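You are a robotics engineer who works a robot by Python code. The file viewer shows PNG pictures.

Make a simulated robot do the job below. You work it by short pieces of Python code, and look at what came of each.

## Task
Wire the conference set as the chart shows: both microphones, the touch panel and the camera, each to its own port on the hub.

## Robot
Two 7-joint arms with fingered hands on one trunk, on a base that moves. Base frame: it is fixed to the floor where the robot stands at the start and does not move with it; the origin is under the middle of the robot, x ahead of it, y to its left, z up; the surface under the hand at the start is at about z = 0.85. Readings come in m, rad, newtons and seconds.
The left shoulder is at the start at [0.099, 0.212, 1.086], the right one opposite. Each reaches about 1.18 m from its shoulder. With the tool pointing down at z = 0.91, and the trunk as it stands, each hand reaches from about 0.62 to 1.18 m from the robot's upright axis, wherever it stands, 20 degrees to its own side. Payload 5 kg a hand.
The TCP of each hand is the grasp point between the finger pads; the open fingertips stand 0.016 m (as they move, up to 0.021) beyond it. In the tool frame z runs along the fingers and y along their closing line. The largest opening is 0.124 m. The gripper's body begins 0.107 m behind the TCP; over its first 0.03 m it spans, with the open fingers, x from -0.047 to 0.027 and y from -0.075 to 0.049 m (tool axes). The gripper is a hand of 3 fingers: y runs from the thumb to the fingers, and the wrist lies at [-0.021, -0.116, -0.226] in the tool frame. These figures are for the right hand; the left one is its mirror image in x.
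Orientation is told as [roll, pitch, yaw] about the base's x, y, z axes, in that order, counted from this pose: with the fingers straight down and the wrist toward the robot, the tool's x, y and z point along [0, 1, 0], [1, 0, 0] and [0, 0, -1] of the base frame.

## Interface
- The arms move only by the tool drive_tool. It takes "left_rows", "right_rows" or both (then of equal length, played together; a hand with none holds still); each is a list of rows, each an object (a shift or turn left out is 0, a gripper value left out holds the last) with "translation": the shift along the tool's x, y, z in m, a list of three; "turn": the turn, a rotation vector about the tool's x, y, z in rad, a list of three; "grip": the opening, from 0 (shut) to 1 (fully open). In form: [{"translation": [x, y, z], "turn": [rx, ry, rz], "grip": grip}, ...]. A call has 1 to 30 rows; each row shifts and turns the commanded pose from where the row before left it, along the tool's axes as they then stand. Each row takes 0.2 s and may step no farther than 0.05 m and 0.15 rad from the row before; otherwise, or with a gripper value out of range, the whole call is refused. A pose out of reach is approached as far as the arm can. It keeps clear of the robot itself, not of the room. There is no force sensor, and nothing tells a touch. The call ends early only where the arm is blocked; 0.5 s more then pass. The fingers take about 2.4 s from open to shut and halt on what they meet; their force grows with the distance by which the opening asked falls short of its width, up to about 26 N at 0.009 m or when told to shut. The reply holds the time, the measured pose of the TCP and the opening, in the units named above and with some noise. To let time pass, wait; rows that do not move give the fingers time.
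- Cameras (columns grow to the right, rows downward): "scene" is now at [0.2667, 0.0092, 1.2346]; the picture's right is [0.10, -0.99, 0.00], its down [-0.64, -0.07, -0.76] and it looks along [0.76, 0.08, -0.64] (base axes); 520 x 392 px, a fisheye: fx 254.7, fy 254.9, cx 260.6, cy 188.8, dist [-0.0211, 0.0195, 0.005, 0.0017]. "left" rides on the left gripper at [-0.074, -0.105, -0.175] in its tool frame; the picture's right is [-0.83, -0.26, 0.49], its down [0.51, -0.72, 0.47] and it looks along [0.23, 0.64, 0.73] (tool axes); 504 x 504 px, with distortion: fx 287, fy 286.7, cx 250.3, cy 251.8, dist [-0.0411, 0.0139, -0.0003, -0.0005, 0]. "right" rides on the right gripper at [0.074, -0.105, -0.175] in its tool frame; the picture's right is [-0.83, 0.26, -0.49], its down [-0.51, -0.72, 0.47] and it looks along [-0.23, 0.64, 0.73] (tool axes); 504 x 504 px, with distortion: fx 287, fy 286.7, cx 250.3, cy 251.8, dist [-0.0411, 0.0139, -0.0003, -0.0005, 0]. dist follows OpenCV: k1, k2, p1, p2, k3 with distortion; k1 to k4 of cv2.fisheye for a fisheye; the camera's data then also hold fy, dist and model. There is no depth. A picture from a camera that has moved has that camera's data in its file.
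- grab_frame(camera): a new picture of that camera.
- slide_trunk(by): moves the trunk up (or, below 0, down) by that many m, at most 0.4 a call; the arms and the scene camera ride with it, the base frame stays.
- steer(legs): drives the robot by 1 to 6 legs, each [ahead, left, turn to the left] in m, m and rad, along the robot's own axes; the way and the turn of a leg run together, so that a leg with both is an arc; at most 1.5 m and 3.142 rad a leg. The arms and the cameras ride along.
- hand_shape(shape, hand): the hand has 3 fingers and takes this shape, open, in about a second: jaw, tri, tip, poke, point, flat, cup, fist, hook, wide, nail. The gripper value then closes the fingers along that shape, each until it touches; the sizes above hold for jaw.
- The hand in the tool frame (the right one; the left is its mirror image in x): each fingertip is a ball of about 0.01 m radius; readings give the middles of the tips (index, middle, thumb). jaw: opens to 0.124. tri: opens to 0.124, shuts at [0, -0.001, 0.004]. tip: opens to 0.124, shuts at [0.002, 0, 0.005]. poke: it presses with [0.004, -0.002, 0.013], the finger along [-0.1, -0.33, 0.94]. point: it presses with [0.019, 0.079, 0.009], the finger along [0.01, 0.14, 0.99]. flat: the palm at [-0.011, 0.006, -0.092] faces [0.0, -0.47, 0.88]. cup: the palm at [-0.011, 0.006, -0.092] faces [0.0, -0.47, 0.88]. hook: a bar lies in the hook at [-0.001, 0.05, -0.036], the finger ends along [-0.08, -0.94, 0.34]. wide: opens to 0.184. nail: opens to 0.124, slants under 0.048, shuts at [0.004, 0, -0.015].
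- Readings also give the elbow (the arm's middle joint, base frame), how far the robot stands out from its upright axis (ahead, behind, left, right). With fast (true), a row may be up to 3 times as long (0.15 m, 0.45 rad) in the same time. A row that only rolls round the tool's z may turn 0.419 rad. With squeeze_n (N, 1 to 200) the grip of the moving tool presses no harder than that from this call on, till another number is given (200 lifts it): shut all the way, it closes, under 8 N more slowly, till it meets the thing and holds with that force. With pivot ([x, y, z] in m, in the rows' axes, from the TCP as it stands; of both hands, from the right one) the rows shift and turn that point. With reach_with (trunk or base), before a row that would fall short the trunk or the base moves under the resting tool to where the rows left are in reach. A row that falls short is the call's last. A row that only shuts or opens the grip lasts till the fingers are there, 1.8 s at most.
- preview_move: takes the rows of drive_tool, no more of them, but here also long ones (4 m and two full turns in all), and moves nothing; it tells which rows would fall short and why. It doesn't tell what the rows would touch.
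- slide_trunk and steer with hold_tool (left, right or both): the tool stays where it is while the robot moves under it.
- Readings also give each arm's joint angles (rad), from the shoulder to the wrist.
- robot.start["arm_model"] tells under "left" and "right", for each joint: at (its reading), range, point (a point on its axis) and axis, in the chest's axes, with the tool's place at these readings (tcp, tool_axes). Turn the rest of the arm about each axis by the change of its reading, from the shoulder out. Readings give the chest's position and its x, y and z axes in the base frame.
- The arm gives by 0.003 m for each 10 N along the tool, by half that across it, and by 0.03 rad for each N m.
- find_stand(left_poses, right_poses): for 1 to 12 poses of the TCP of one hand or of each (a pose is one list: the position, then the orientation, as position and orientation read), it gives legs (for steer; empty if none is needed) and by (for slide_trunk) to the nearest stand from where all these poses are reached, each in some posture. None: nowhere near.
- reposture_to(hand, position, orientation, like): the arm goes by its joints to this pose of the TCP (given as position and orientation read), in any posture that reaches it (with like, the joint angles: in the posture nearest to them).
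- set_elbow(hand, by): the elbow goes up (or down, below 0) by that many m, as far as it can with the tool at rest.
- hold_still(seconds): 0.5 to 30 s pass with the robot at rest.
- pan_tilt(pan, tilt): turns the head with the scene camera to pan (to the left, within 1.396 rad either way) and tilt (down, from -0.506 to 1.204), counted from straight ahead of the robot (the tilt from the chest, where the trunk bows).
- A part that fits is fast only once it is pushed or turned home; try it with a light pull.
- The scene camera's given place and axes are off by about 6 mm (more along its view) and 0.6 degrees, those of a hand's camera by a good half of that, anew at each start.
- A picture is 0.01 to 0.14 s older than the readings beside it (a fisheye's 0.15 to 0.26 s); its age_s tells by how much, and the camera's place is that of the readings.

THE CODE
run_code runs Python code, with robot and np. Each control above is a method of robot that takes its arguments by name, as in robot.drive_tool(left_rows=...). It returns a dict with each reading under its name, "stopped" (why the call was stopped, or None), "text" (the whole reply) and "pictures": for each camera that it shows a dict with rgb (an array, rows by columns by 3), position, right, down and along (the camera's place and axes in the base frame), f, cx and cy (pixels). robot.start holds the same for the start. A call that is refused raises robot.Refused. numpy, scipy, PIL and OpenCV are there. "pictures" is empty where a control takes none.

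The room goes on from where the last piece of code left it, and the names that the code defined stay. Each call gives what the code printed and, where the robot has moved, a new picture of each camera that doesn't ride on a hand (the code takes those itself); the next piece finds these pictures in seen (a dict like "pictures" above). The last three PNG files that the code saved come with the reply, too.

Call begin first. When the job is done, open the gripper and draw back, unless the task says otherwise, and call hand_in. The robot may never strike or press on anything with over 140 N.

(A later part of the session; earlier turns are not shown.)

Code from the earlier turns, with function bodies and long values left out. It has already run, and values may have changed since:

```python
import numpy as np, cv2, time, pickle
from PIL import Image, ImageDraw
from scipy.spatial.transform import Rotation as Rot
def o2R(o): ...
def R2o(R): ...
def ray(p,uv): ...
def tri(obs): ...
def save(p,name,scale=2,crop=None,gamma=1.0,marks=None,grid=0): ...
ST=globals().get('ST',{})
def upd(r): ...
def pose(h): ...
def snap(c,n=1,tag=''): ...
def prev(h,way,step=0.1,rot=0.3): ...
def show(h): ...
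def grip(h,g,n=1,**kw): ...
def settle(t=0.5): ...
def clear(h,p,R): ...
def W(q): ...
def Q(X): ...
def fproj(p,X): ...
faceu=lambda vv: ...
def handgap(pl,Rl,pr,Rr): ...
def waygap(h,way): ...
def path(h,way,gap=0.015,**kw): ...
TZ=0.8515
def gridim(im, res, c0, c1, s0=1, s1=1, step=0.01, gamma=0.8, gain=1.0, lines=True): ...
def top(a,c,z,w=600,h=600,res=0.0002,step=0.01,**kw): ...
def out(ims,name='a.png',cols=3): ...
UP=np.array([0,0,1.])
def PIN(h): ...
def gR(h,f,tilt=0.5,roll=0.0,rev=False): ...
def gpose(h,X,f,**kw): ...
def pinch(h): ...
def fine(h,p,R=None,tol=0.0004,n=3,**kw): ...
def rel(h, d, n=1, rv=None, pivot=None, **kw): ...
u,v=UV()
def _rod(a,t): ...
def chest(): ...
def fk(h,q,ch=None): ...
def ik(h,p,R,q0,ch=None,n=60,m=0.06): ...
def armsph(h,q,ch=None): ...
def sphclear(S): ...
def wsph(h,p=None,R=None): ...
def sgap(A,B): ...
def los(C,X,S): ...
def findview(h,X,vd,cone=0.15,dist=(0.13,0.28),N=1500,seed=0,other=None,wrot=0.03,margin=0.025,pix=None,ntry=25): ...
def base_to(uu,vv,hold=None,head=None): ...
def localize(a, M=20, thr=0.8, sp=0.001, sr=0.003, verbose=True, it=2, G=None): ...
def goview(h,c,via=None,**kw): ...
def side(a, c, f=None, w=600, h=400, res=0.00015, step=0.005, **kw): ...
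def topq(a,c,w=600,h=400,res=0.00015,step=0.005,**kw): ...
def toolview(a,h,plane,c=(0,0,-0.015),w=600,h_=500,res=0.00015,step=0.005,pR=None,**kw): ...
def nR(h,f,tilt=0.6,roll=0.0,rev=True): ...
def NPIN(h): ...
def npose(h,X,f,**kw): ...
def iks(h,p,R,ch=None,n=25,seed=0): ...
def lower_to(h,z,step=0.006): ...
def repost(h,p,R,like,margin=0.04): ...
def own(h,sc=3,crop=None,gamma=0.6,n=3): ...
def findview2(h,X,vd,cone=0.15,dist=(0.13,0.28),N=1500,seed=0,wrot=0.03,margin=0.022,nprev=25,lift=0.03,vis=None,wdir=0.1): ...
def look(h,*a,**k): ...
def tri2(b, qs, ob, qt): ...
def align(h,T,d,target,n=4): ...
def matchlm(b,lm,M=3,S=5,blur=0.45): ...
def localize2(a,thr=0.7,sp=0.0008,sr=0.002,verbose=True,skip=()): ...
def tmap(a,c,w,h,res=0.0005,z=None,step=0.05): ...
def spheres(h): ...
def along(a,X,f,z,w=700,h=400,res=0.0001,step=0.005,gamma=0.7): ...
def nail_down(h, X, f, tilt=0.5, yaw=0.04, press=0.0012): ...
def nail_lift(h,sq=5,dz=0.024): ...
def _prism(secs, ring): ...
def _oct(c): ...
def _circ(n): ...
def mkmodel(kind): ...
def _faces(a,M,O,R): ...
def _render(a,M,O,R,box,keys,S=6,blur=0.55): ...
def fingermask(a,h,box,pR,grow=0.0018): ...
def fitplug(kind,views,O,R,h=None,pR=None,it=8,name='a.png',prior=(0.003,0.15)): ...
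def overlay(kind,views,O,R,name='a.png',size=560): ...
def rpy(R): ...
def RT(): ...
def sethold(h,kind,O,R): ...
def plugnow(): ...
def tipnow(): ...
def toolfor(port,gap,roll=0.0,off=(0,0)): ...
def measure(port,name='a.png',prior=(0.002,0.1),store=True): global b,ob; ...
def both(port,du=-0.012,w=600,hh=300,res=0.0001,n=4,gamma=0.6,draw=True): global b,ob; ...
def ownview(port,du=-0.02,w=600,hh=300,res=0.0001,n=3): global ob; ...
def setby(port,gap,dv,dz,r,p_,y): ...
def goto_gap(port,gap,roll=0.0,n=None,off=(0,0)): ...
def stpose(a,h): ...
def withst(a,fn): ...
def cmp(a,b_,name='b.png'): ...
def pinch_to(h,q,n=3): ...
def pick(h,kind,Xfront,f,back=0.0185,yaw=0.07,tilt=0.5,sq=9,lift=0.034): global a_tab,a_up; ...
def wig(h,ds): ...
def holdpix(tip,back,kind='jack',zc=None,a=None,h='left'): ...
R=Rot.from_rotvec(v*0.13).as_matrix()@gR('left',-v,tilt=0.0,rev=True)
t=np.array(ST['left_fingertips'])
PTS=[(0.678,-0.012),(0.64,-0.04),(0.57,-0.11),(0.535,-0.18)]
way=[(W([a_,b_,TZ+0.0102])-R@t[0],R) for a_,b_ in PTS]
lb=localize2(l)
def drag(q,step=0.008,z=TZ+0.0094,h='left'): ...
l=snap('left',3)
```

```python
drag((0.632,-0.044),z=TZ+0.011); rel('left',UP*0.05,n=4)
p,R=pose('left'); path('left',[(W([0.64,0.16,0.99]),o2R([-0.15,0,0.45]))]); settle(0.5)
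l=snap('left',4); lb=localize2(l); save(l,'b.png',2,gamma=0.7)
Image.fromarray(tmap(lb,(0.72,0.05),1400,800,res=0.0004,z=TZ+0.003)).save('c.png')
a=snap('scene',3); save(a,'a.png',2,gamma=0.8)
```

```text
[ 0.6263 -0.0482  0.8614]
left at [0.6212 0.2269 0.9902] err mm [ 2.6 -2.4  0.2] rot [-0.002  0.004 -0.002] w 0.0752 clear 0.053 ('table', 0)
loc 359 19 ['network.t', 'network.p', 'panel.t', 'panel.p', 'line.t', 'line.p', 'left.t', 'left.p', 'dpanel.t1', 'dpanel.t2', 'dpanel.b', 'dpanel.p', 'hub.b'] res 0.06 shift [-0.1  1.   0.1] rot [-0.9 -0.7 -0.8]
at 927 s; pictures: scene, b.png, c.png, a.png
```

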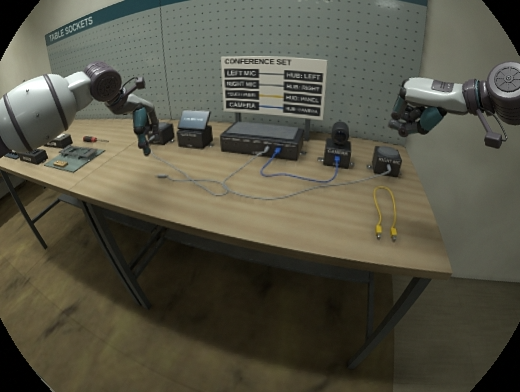

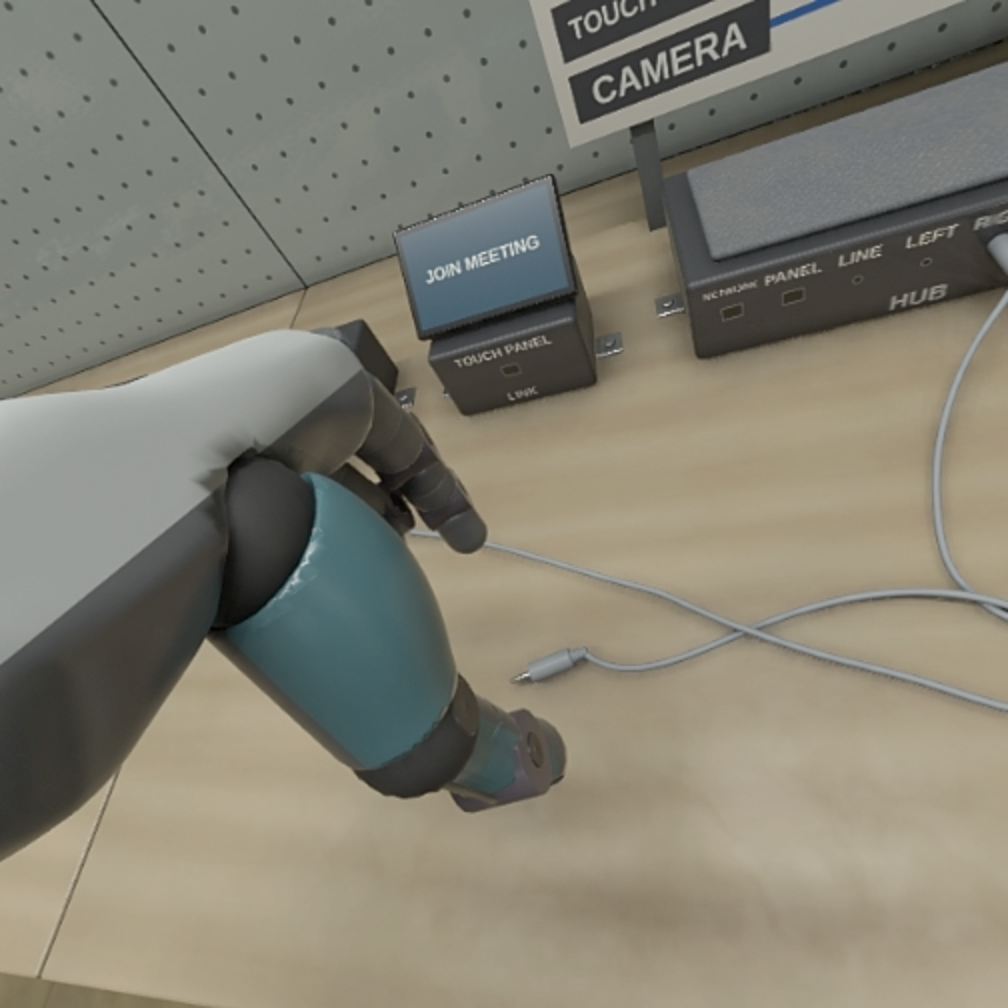

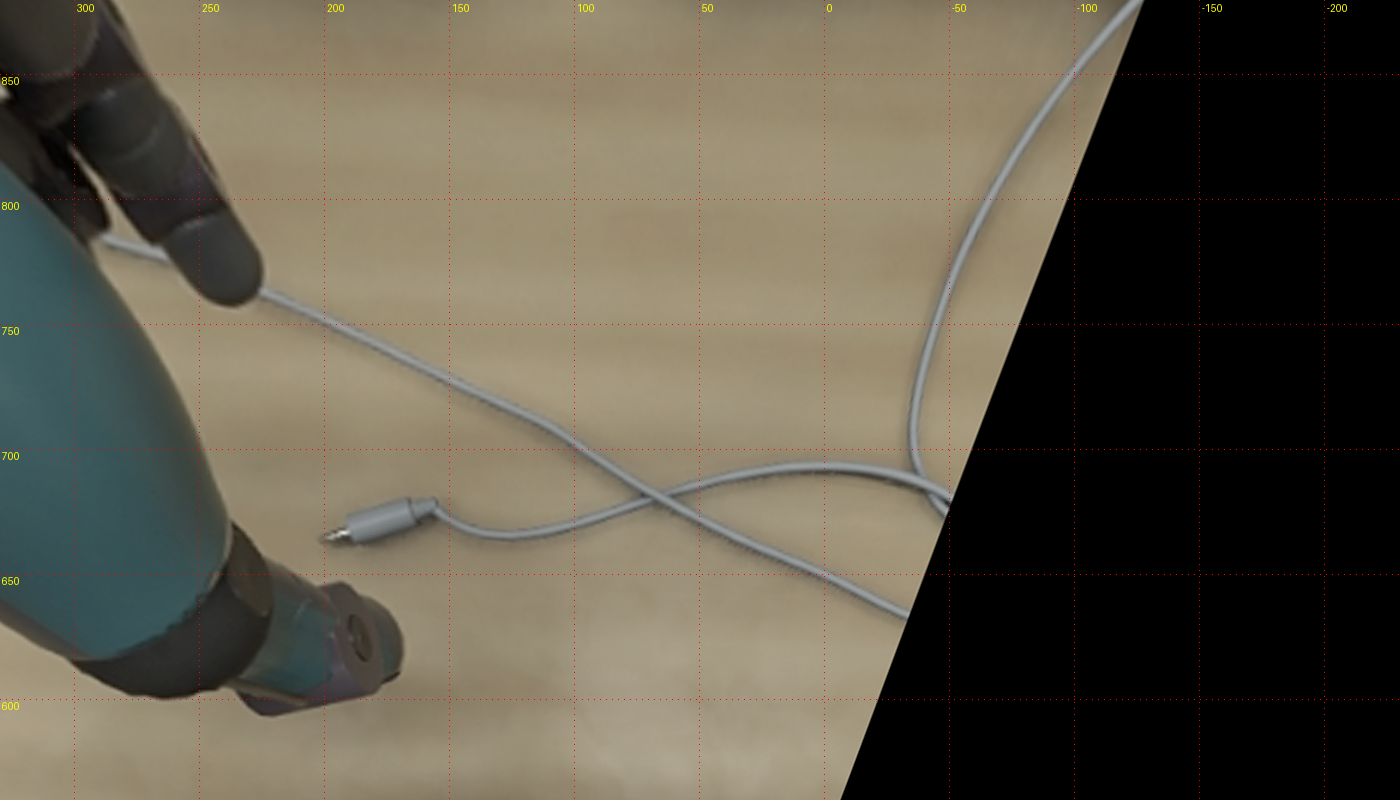

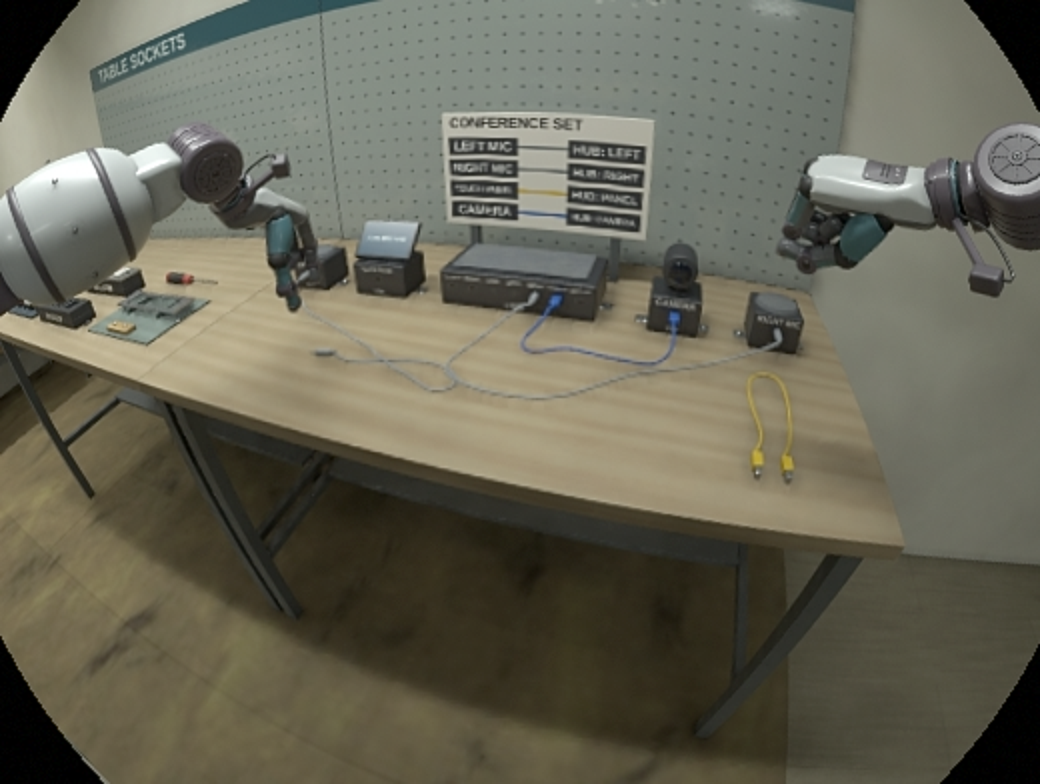

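```python
base_to(-0.05,-0.05,hold='left')
upd(robot.pan_tilt(pan=0.3,tilt=0.6))
upd(robot.hand_shape(shape='nail',hand='left')); grip('left',0.33)
look('left',W([0.83,0.35,0.875]),W([0.6,0.55,-0.55]),dist=(0.26,0.34),cone=0.2,N=1500,margin=0.04)
l1=localize2(snap('left',3))
look('left',W([0.83,0.35,0.875]),W([0.45,-0.15,-1]),dist=(0.28,0.36),cone=0.2,N=1500,margin=0.04)
l2=localize2(snap('left',3))
out([np.array(save(x,None,2,gamma=0.7,grid=50)) for x in (l1,l2)],'a.png')
```

```text
base [-0.0493 -0.0512  0.    ] 0.104
left width 0.0404 tips [[-0.0034, 0.0311, -0.0149], [0.0127, -0.0041, -0.0577], [-0.0027, -0.0314, -0.0171]]
view d=0.262 w [ 0.6   0.55 -0.58] pix [156. 314.] p [0.7719 0.3781 0.9394] o [ 0.03 -0.58  0.74] q [-0.57  2.05  1.04  2.04  0.39 -1.48  1.78] [0, 0, 0, 0]
arm clear 0.159 [-0.576, 2.056, 1.016, 2.037, 0.387, -1.463, 1.792]
loc 361 3 ['lmic.t1', 'lmic.t2', 'lmic.b'] res 0.06 shift [ 0.4  0.1 -0. ] rot [ 0.8  0.2 -0.3]
view d=0.281 w [ 0.41 -0.18 -0.9 ] pix [ 88. 372.] p [0.7843 0.4763 0.9354] o [-0.41  0.01  0.98] q [-0.55  1.86  1.14  1.74  1.07 -1.03  1.63] [0, 0, 0, 0]
arm clear 0.215 [-0.55, 1.861, 1.136, 1.735, 1.066, -1.031, 1.627]
loc 362 2 ['lmic.t1', 'lmic.t2'] res 0.03 shift [1.  1.2 0.7] rot [ 1.5 -1.4  1.1]
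at 944 s; pictures: scene
```

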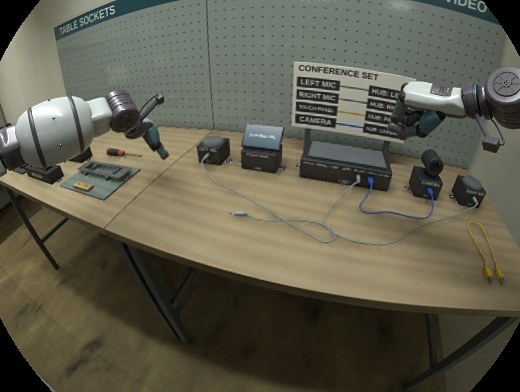

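```python
ims=[]
for x in (l1,l2):
    uv=fproj(x,W([0.82,0.33,0.87])).astype(int); ims.append(np.array(save(x,None,3,crop=(uv[0]-110,uv[1]-110,uv[0]+110,uv[1]+110),gamma=0.7,grid=20)))
out(ims,'b.png')
```

```text
at 944 s; pictures: b.png
```

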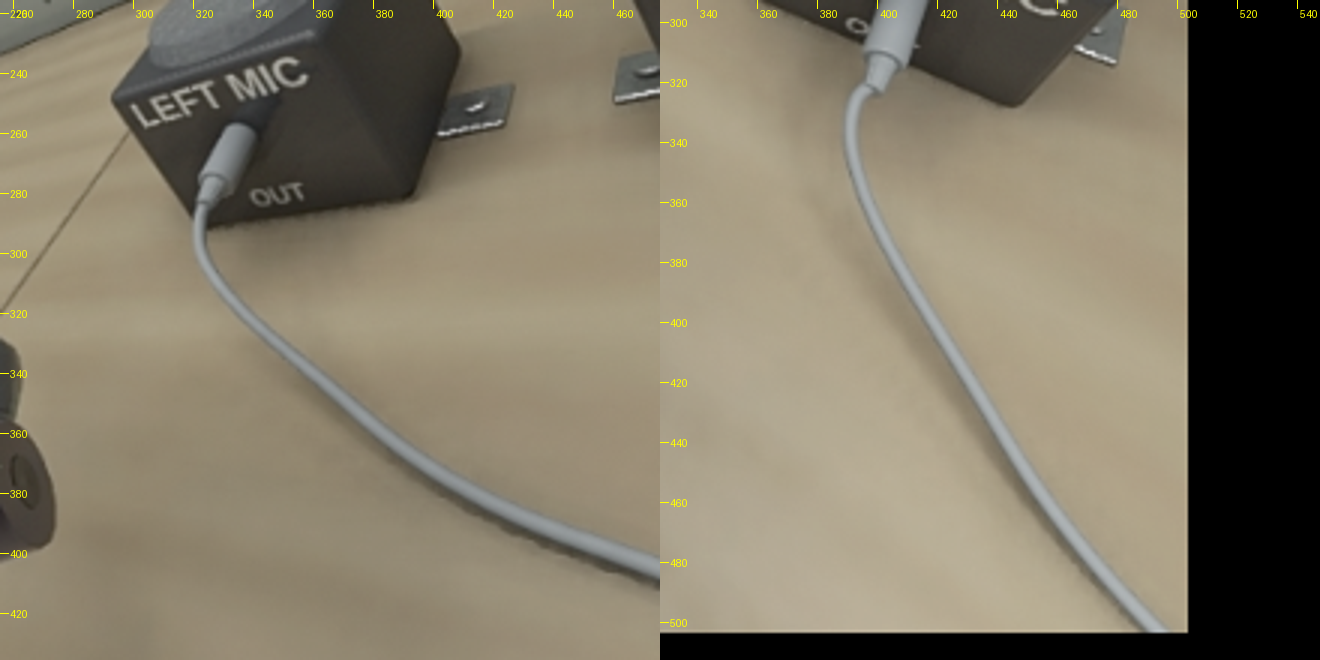

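```python
def pix(x,c,sc=3,half=110): 
    uv=fproj(x,W([0.82,0.33,0.87])).astype(int); return (np.array(c,float)/sc-.5+uv-half)
c1=pix(l1,[(203,205),(200,240),(210,275),(245,318),(300,364),(360,415),(420,461),(500,503),(580,537),(655,567)])
c2=pix(l2,np.array([(866,88),(852,120),(857,170),(880,230),(925,315),(975,395),(1030,480),(1090,560),(1155,628)])-[660,0])
s=np.linspace(0,len(c2)-1,400); c2f=np.c_[np.interp(s,range(len(c2)),c2[:,0]),np.interp(s,range(len(c2)),c2[:,1])]
D2=ray(l2,c2f); CORD=[]
for q in c1:
    d=ray(l1,q); n=np.cross(d,D2); dist=np.abs(n@(l2['position']-l1['position']))/np.linalg.norm(n,axis=1); k=dist.argmin()
    X,_=tri([(l1,q),(l2,c2f[k])]); CORD.append(Q(X)); print(np.round(Q(X)-[0,0,TZ],4),k,round(dist[k],4))
```

```text
[0.8594 0.3788 0.0372] 0 0.0005
[0.8484 0.3778 0.0322] 58 0.0001
[0.8349 0.3697 0.0291] 115 0.0
[0.8217 0.3548 0.0237] 172 0.0
[0.8134 0.3396 0.0142] 215 0.0
[0.8006 0.3207 0.0106] 274 0.0
[0.7785 0.2947 0.0247] 389 0.0
[0.7816 0.2861 0.0093] 398 0.0
[ 0.8169  0.2969 -0.0529] 289 0.0
[ 0.8368  0.2942 -0.093 ] 266 0.0
at 944 s; pictures: none, as the robot has not moved
```

```python
f=W([-0.75,-0.66,0]); R=nR('left',f,tilt=0.1)
t=np.array(ST['left_fingertips']); c=(t[0]+t[2])/2
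X=W([0.8205,0.353,TZ+0.0125]); p=X-R@c
print(np.round(R2o(R),2),clear('left',p,R))
path('left',[(p+UP*0.08,R),(p+UP*0.035,R)],rot=0.12); settle(0.5)
print([np.round(Q(x),4) for x in pinch('left')])
l=snap('left',3); save(l,'b.png',2,gamma=0.7)
```

```text
[-0.1   0.   -0.74] (np.float64(0.0011842006483974155), 'table', 0)
Traceback (most recent call last):
  File "code174", line 5, in <module>
    path('left',[(p+UP*0.08,R),(p+UP*0.035,R)],rot=0.12); settle(0.5)
    ~~~~^^^^^^^^^^^^^^^^^^^^^^^^^^^^^^^^^^^^^^^^^^^^^^^^
Exception: too close: (np.float64(0.006717577796087766), 'lmic', 4)
at 944 s; pictures: none, as the robot has not moved
```

```python
for fx,fy in((-0.75,-0.66),(-0.85,-0.52)):
    R=nR('left',W([fx,fy,0]),tilt=0.1); p=X-R@c
    print([clear('left',p+UP*z,R) for z in(0.02,0.035,0.06,0.08)], np.round(Q(wsph('left',p,R)[4][0]),3))
R=nR('left',W([-0.85,-0.52,0]),tilt=0.1); p=X-R@c
path('left',[(p+UP*0.10-u*0.04+v*0.03,R),(p+UP*0.06,R),(p+UP*0.035,R)],rot=0.12); settle(0.5)
print([np.round(Q(x),4) for x in pinch('left')])
l=snap('left',3); save(l,'b.png',2,gamma=0.7)
```

```text
[(np.float64(0.00576955653407797), 'lmic', 4), (np.float64(0.006717577796086957), 'lmic', 4), (np.float64(0.014230762655249099), 'lmic', 3), (np.float64(0.022777625150355255), 'lmic', 3)] [0.869 0.294 0.896]
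[(np.float64(0.009950875924379278), 'lmic', 8), (np.float64(0.009950875924379278), 'lmic', 8), (np.float64(0.016416904977296823), 'lmic', 8), (np.float64(0.023522391054221527), 'panel', 4)] [0.858 0.286 0.896]
Traceback (most recent call last):
  File "code175", line 5, in <module>
    path('left',[(p+UP*0.10-u*0.04+v*0.03,R),(p+UP*0.06,R),(p+UP*0.035,R)],rot=0.12); settle(0.5)
    ~~~~^^^^^^^^^^^^^^^^^^^^^^^^^^^^^^^^^^^^^^^^^^^^^^^^^^^^^^^^^^^^^^^^^^^^^^^^^^^^
Exception: too close: (np.float64(0.009950875924377723), 'lmic', 8)
at 944 s; pictures: none, as the robot has not moved
```

```python
plugS=[(W([uu,0.379,0.8892]),0.006) for uu in np.linspace(0.86,0.896,8)]
print('gap to plug',[round(sgap(wsph('left',p+UP*z,R),plugS),3) for z in(0,0.02,0.04)])
path('left',[(p+UP*0.10-u*0.04+v*0.03,R),(p+UP*0.06,R),(p+UP*0.035,R)],rot=0.12,margin=0.005); settle(0.5)
print([np.round(Q(x),4) for x in pinch('left')])
l=snap('left',3); save(l,'b.png',2,gamma=0.7)
```

```text
gap to plug [np.float64(0.01), np.float64(0.015), np.float64(0.028)]
left at [0.7801 0.4391 0.8837] err mm [ 1.7 -2.1  0.2] rot [-0.007 -0.003  0.002] w 0.0403 clear 0.010 ('lmic', 8)
[array([0.8378, 0.3242, 0.8973]), array([0.8064, 0.3769, 0.9006])]
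at 949 s; pictures: scene, b.png
```

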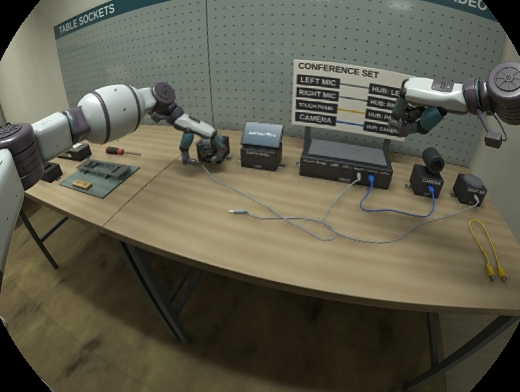

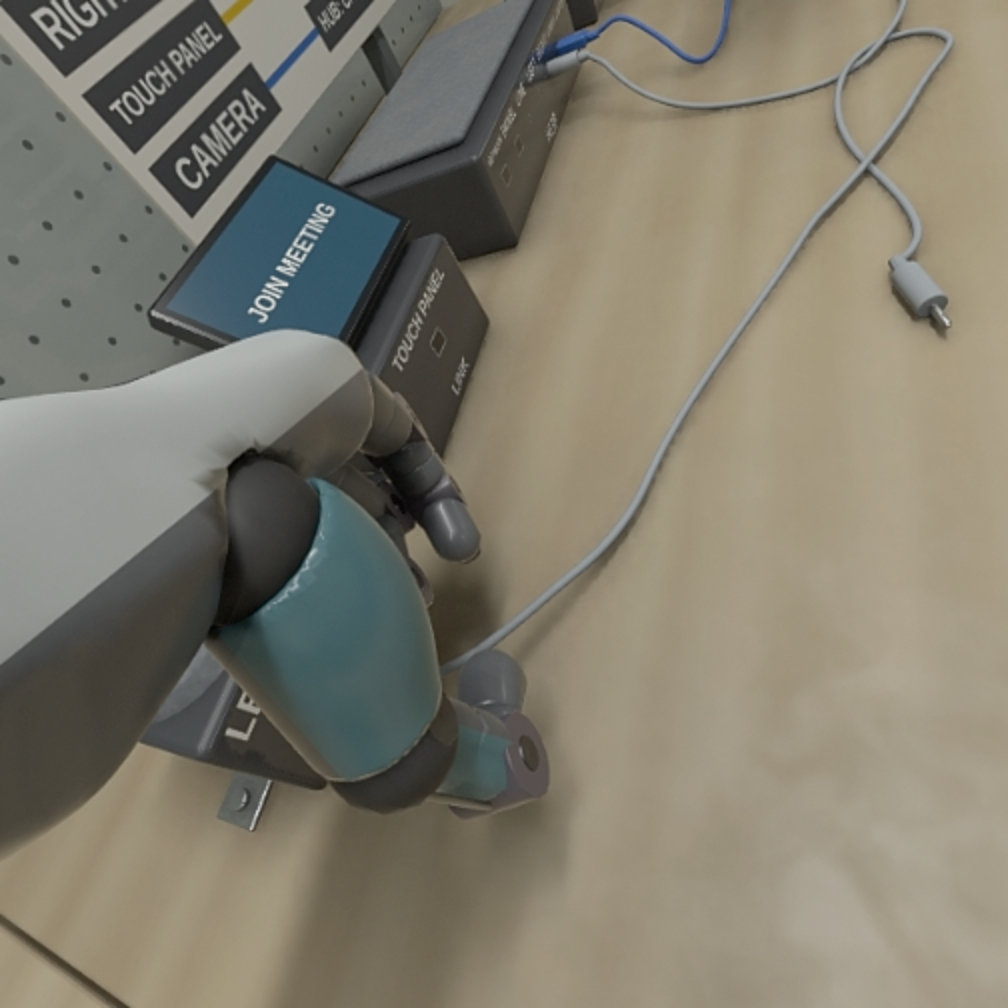

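```python
I,T=pinch('left'); rel('left',UP*(TZ+0.0108-I[2])+W([0.002,0.004,0]),n=6); settle(0.5)
print([np.round(Q(x)-[0,0,TZ],4) for x in pinch('left')])
grip('left',0.0,squeeze_n=4); settle(0.8)
a=snap('left',2)
rel('left',UP*0.02,n=3); settle(0.5)
a2=snap('left',2)
out([np.array(save(x,None,3.2,crop=(150,190,360,400),gamma=0.7)) for x in (a,a2)],'b.png'); print(ST['left_grip_width'])
```

```text
[array([0.8381, 0.3317, 0.0114]), array([0.8067, 0.3843, 0.0147])]
left width 0.0003 tips [[-0.0063, 0.0058, -0.0139], [0.0127, -0.0054, -0.0605], [-0.0026, -0.0139, -0.0158]]
0.0003
at 956 s; pictures: scene, b.png
```

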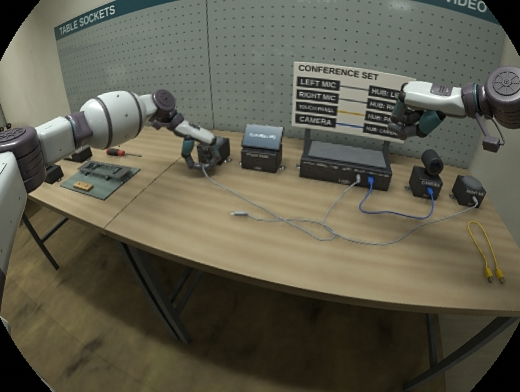

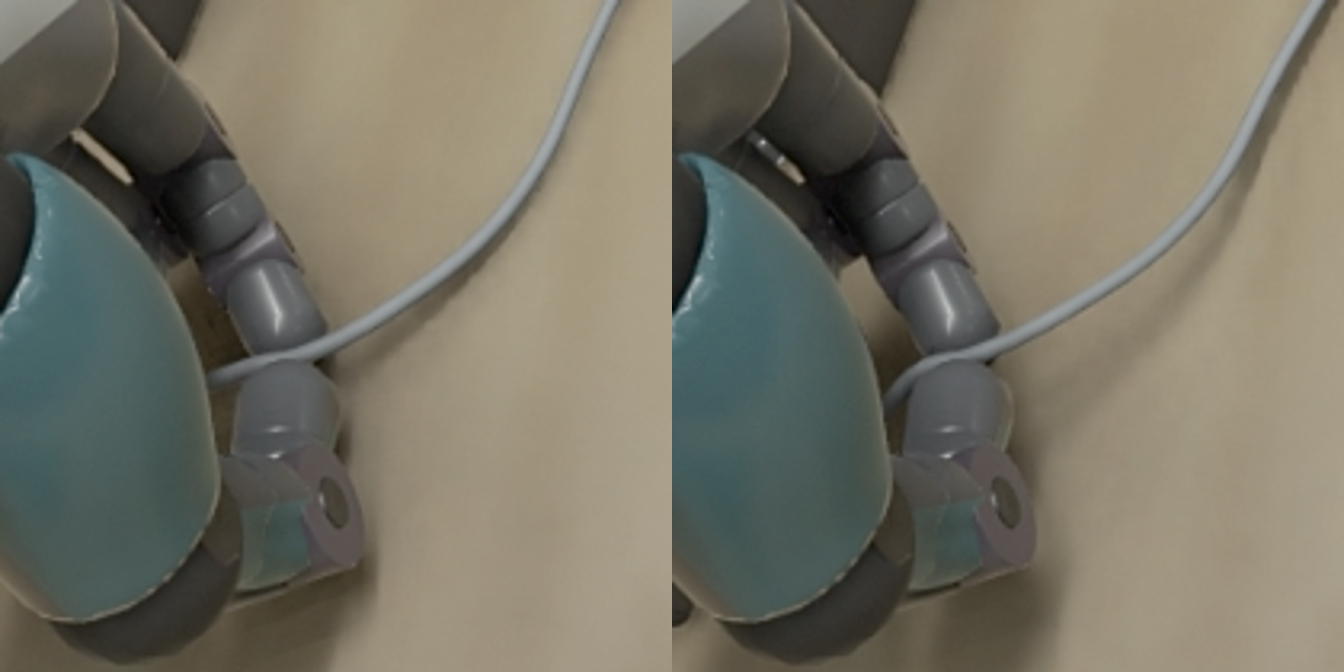

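```python
def ringto(q,step=0.008,rv=None):
    c=np.mean(pinch('left'),0); d=W(q)-c; rel('left',d,n=max(1,int(np.ceil(np.linalg.norm(d)/step))),rv=rv,pivot=None if rv is None else c); settle(0.5); print(np.round(Q(np.mean(pinch('left'),0)),3))
ringto([0.805,0.335,TZ+0.036],0.005); a=snap('left',2)
ringto([0.785,0.31,TZ+0.042],0.006); a2=snap('left',2)
out([np.array(save(x,None,1.4,gamma=0.7)) for x in (a,a2)],'b.png')
s=snap('scene',3); save(s,'a.png',5,crop=(150,110,380,260),gamma=0.8)
```

```text
[0.811 0.341 0.886]
[0.778 0.307 0.896]
at 962 s; pictures: scene, b.png, a.png
```

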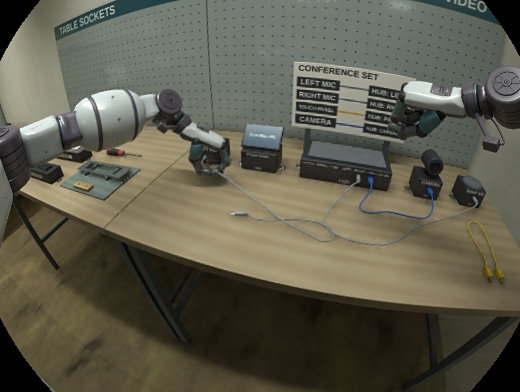

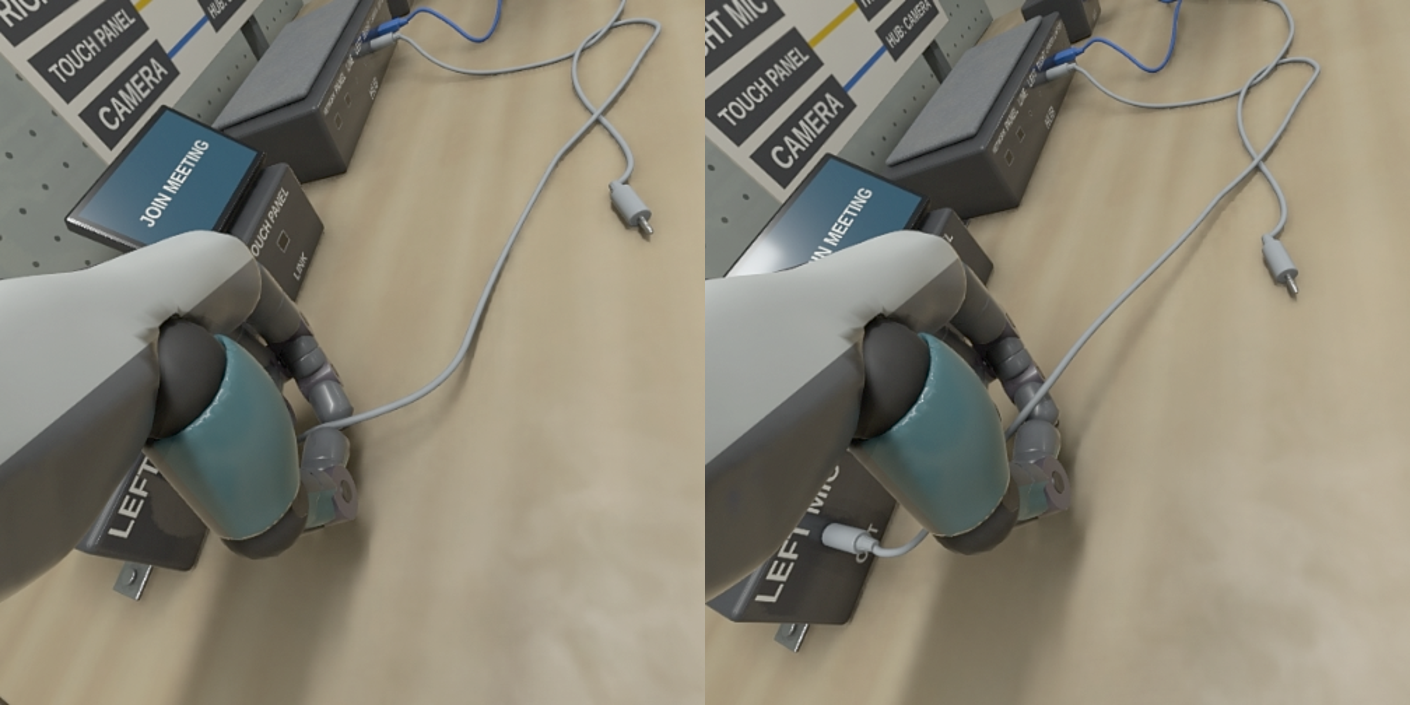

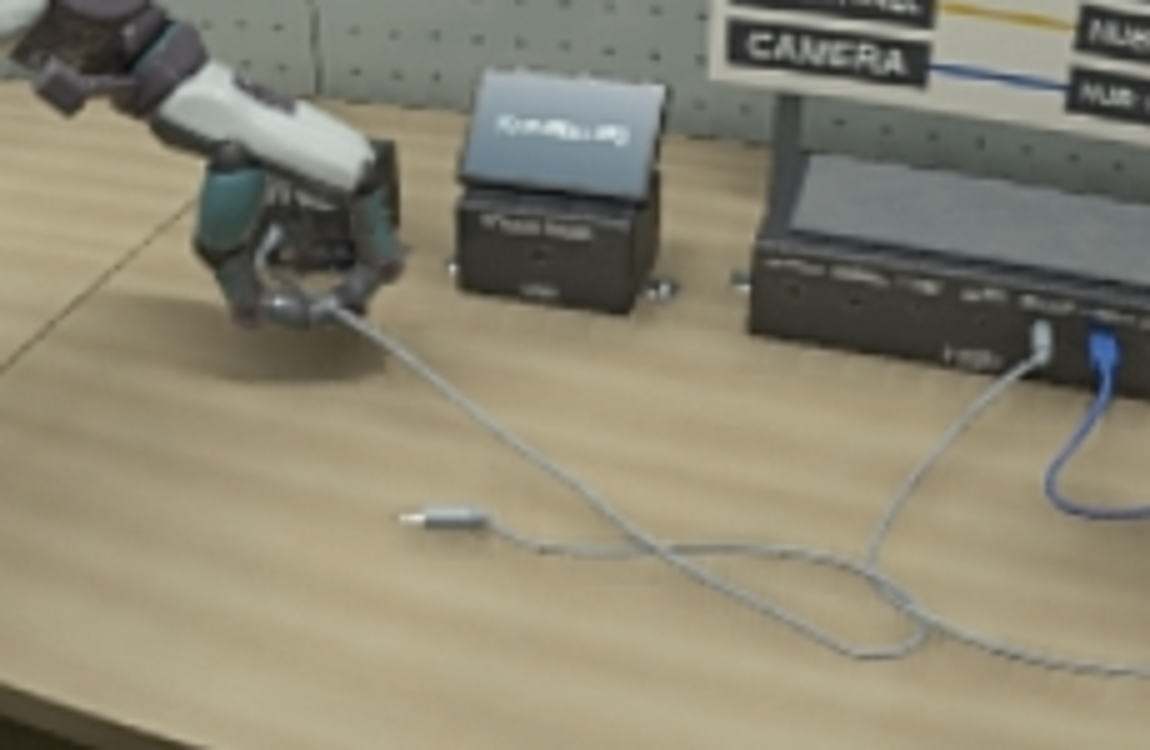

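```python
ringto([0.745,0.245,TZ+0.06],0.008,rv=UP*0.45); 
ringto([0.69,0.20,TZ+0.068],0.008); a=snap('left',2)
ringto([0.64,0.19,TZ+0.06],0.008); a2=snap('left',2)
out([np.array(save(x,None,1.4,gamma=0.7)) for x in (a,a2)],'b.png')
s=snap('scene',3); save(s,'a.png',5,crop=(150,130,380,280),gamma=0.8); show('left')
```

```text
[0.758 0.24  0.911]
[0.69  0.198 0.918]
[0.64  0.191 0.912]
left p [0.6205 0.2609 0.896 ] o [-0.1, -0.007, -0.462] w 0.0003 q [-0.525, 1.965, 1.068, 2.056, 1.557, -0.759, 0.347] elb [0.1843, 0.6147, 1.1849] t 974.4
at 974 s; pictures: scene, b.png, a.png
```

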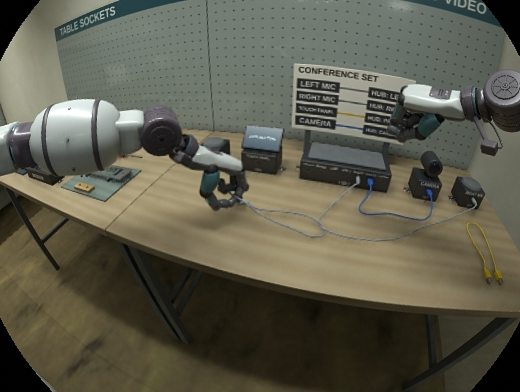

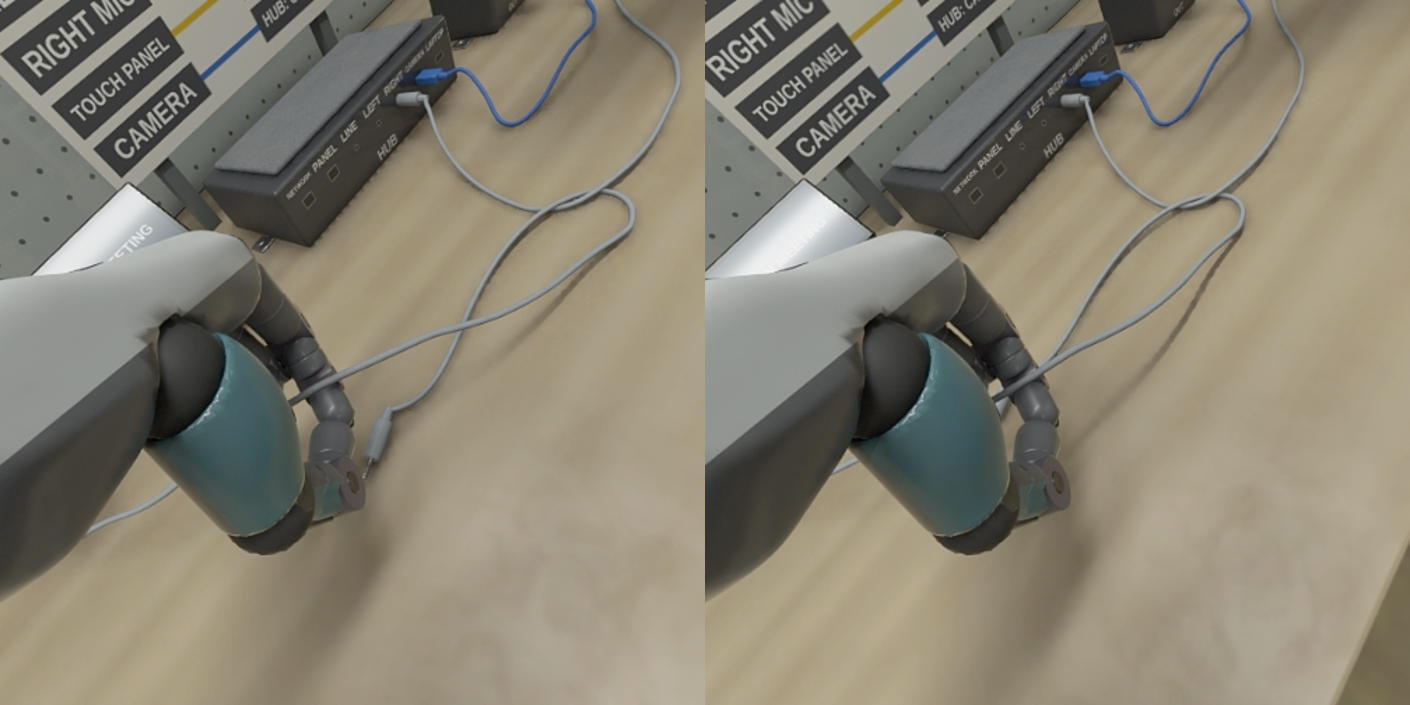

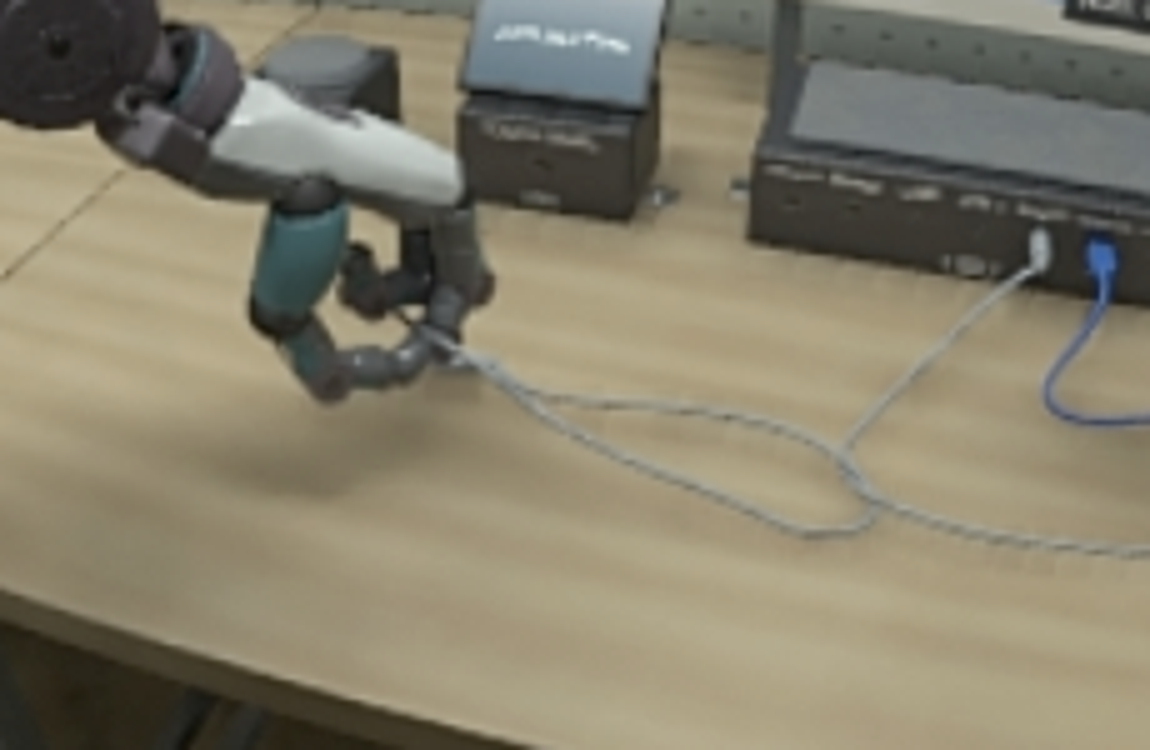

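```python
ringto([0.60,0.225,TZ+0.05],0.008); ringto([0.565,0.24,TZ+0.035],0.008)
a=snap('left',2)
grip('left',0.65,squeeze_n=200); settle(0.5); a2=snap('left',2)
print([np.round(Q(x)-[0,0,TZ],4) for x in pinch('left')])
out([np.array(save(x,None,1.4,gamma=0.7)) for x in (a,a2)],'b.png')
s=snap('scene',3); save(s,'a.png',5,crop=(150,130,380,280),gamma=0.8); show('left')
```

```text
[0.602 0.226 0.901]
[0.568 0.24  0.888]
left width 0.0786 tips [[-0.0005, 0.0501, 0.0046], [0.0116, -0.0034, -0.0573], [-0.0003, -0.0506, 0.0032]]
[array([0.6098, 0.2098, 0.0145]), array([0.5252, 0.2644, 0.0154])]
left p [0.5386 0.2986 0.8703] o [-0.101, -0.005, -0.46] w 0.0788 q [-0.485, 1.751, 1.007, 2.206, 1.504, -0.792, 0.29] elb [0.0898, 0.6406, 1.1458] t 980.7
at 981 s; pictures: scene, b.png, a.png
```

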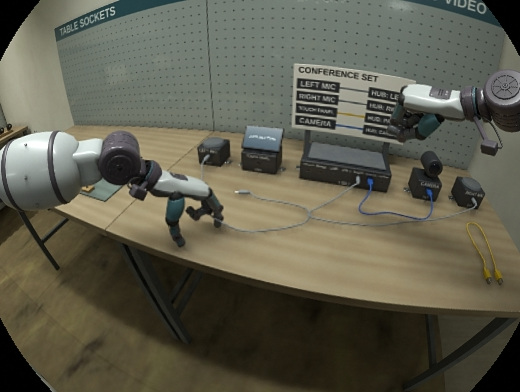

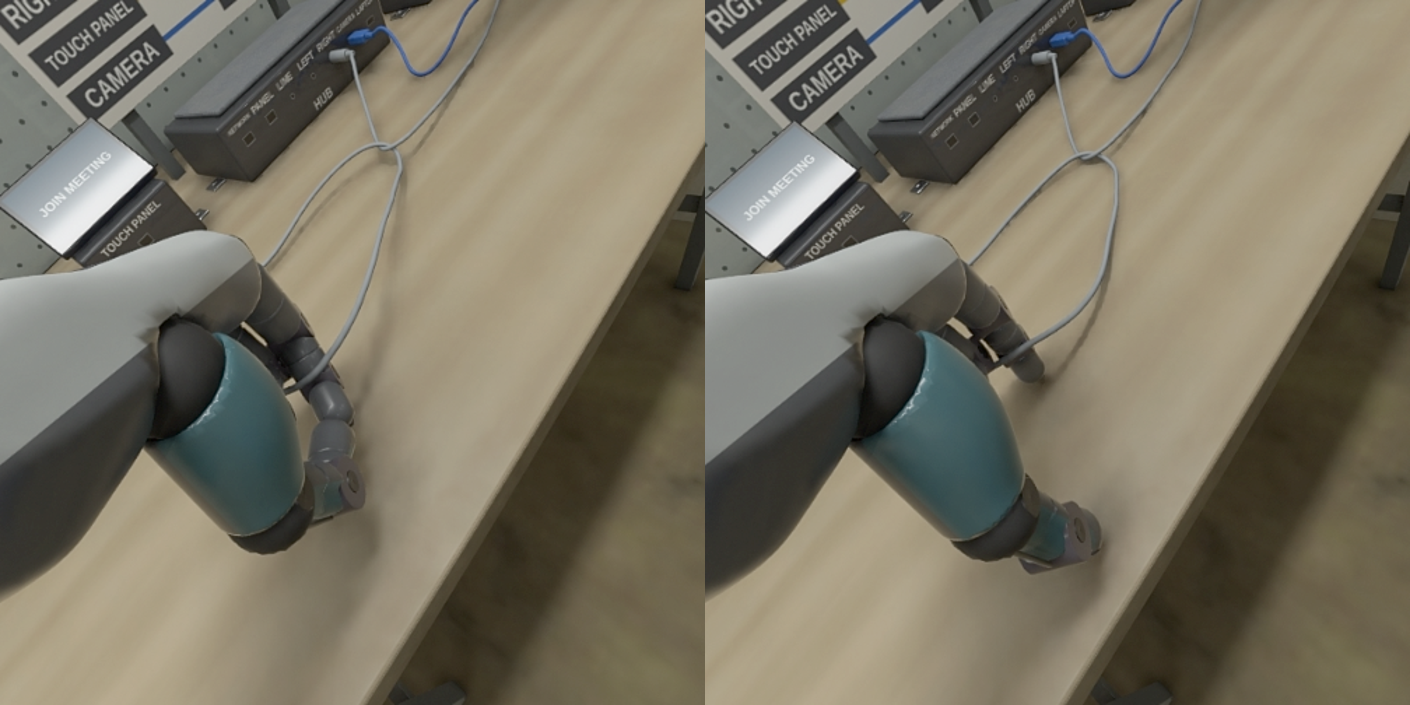

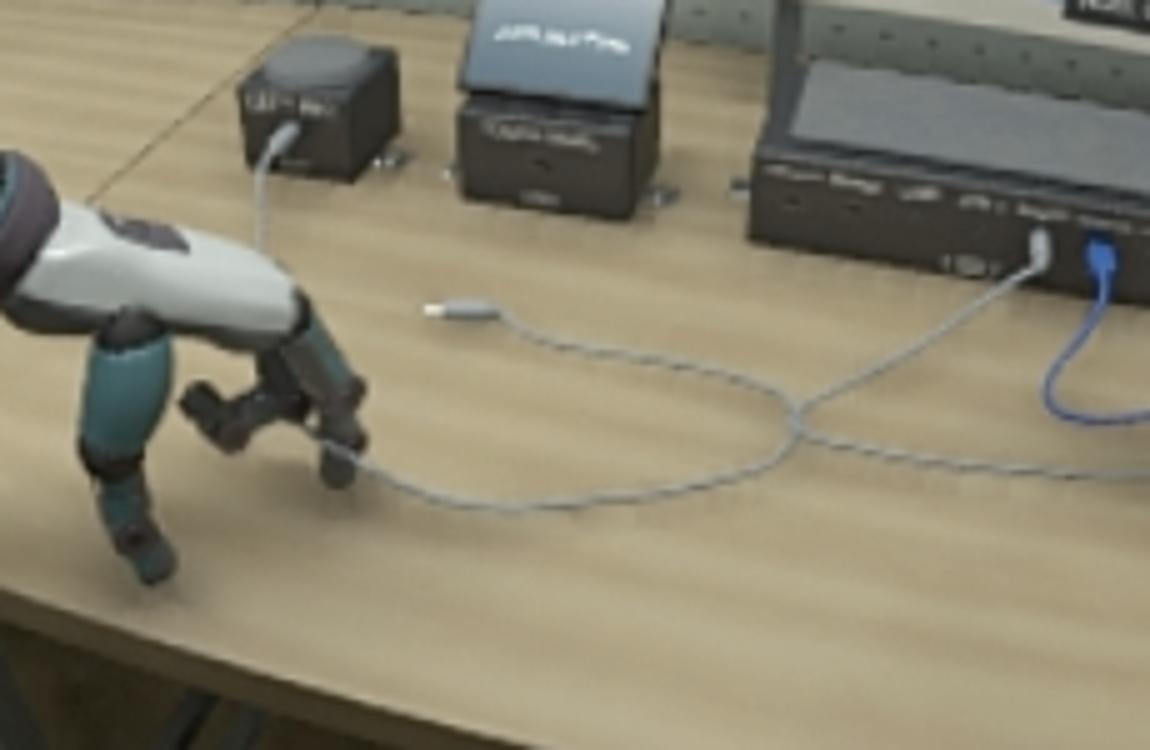

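```python
grip('left',0.85); rel('left',W([0.02,-0.012,0.004]),n=4); settle(0.5); a=snap('left',2)
rel('left',W([0.005,-0.003,0.04]),n=5); settle(0.5); a2=snap('left',2)
out([np.array(save(x,None,1.4,gamma=0.7)) for x in (a,a2)],'b.png')
```

```text
left width 0.103 tips [[-0.0001, 0.0624, 0.0049], [0.0116, -0.0034, -0.0573], [0.0008, -0.0616, 0.0034]]
at 986 s; pictures: scene, b.png
```

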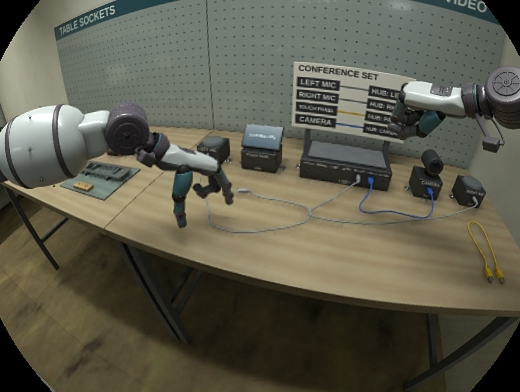

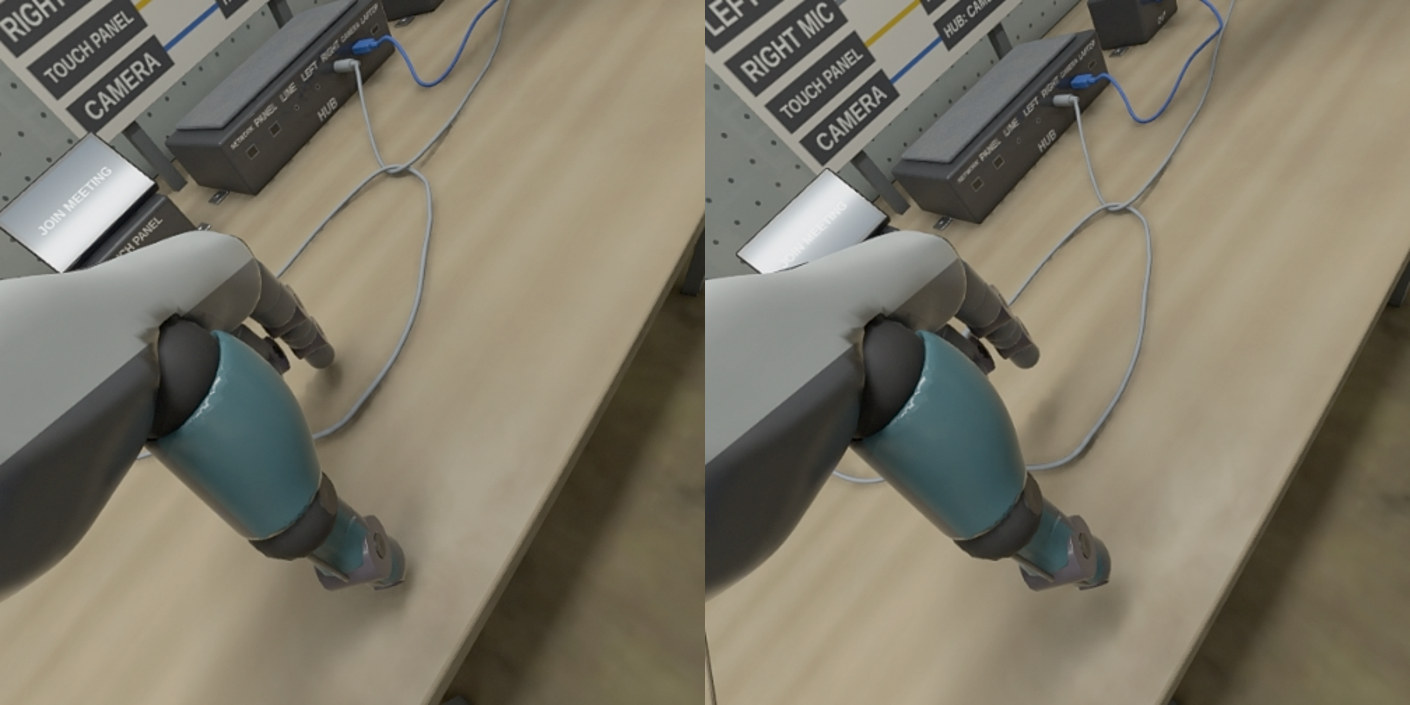

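```python
path('left',[(pose('left')[0]+UP*0.04,pose('left')[1]),(W([0.64,0.24,1.0]),o2R([-0.15,0,0.45]))],rot=0.12,grip=0.3); settle(0.5)
l=snap('left',4); lb=localize2(l)
Image.fromarray(tmap(lb,(0.72,0.1),1200,800,res=0.0004,z=TZ+0.004)).save('c.png')
Image.fromarray(tmap(snap('scene',3),(0.70,0.0),1400,600,res=0.0008)).save('a.png')
```

```text
left at [0.6094 0.3078 1.0019] err mm [-0.4 -1.   1.9] rot [ 0.004 -0.003 -0.005] w 0.0386 clear 0.057 ('table', 2)
loc 377 12 ['network.t', 'network.p', 'panel.t', 'panel.p', 'dpanel.t1', 'dpanel.t2', 'dpanel.b', 'dpanel.p'] res 0.06 shift [-0.9  1.1 -0.1] rot [-0.7 -4.1  0.4]
at 989 s; pictures: scene, c.png, a.png
```

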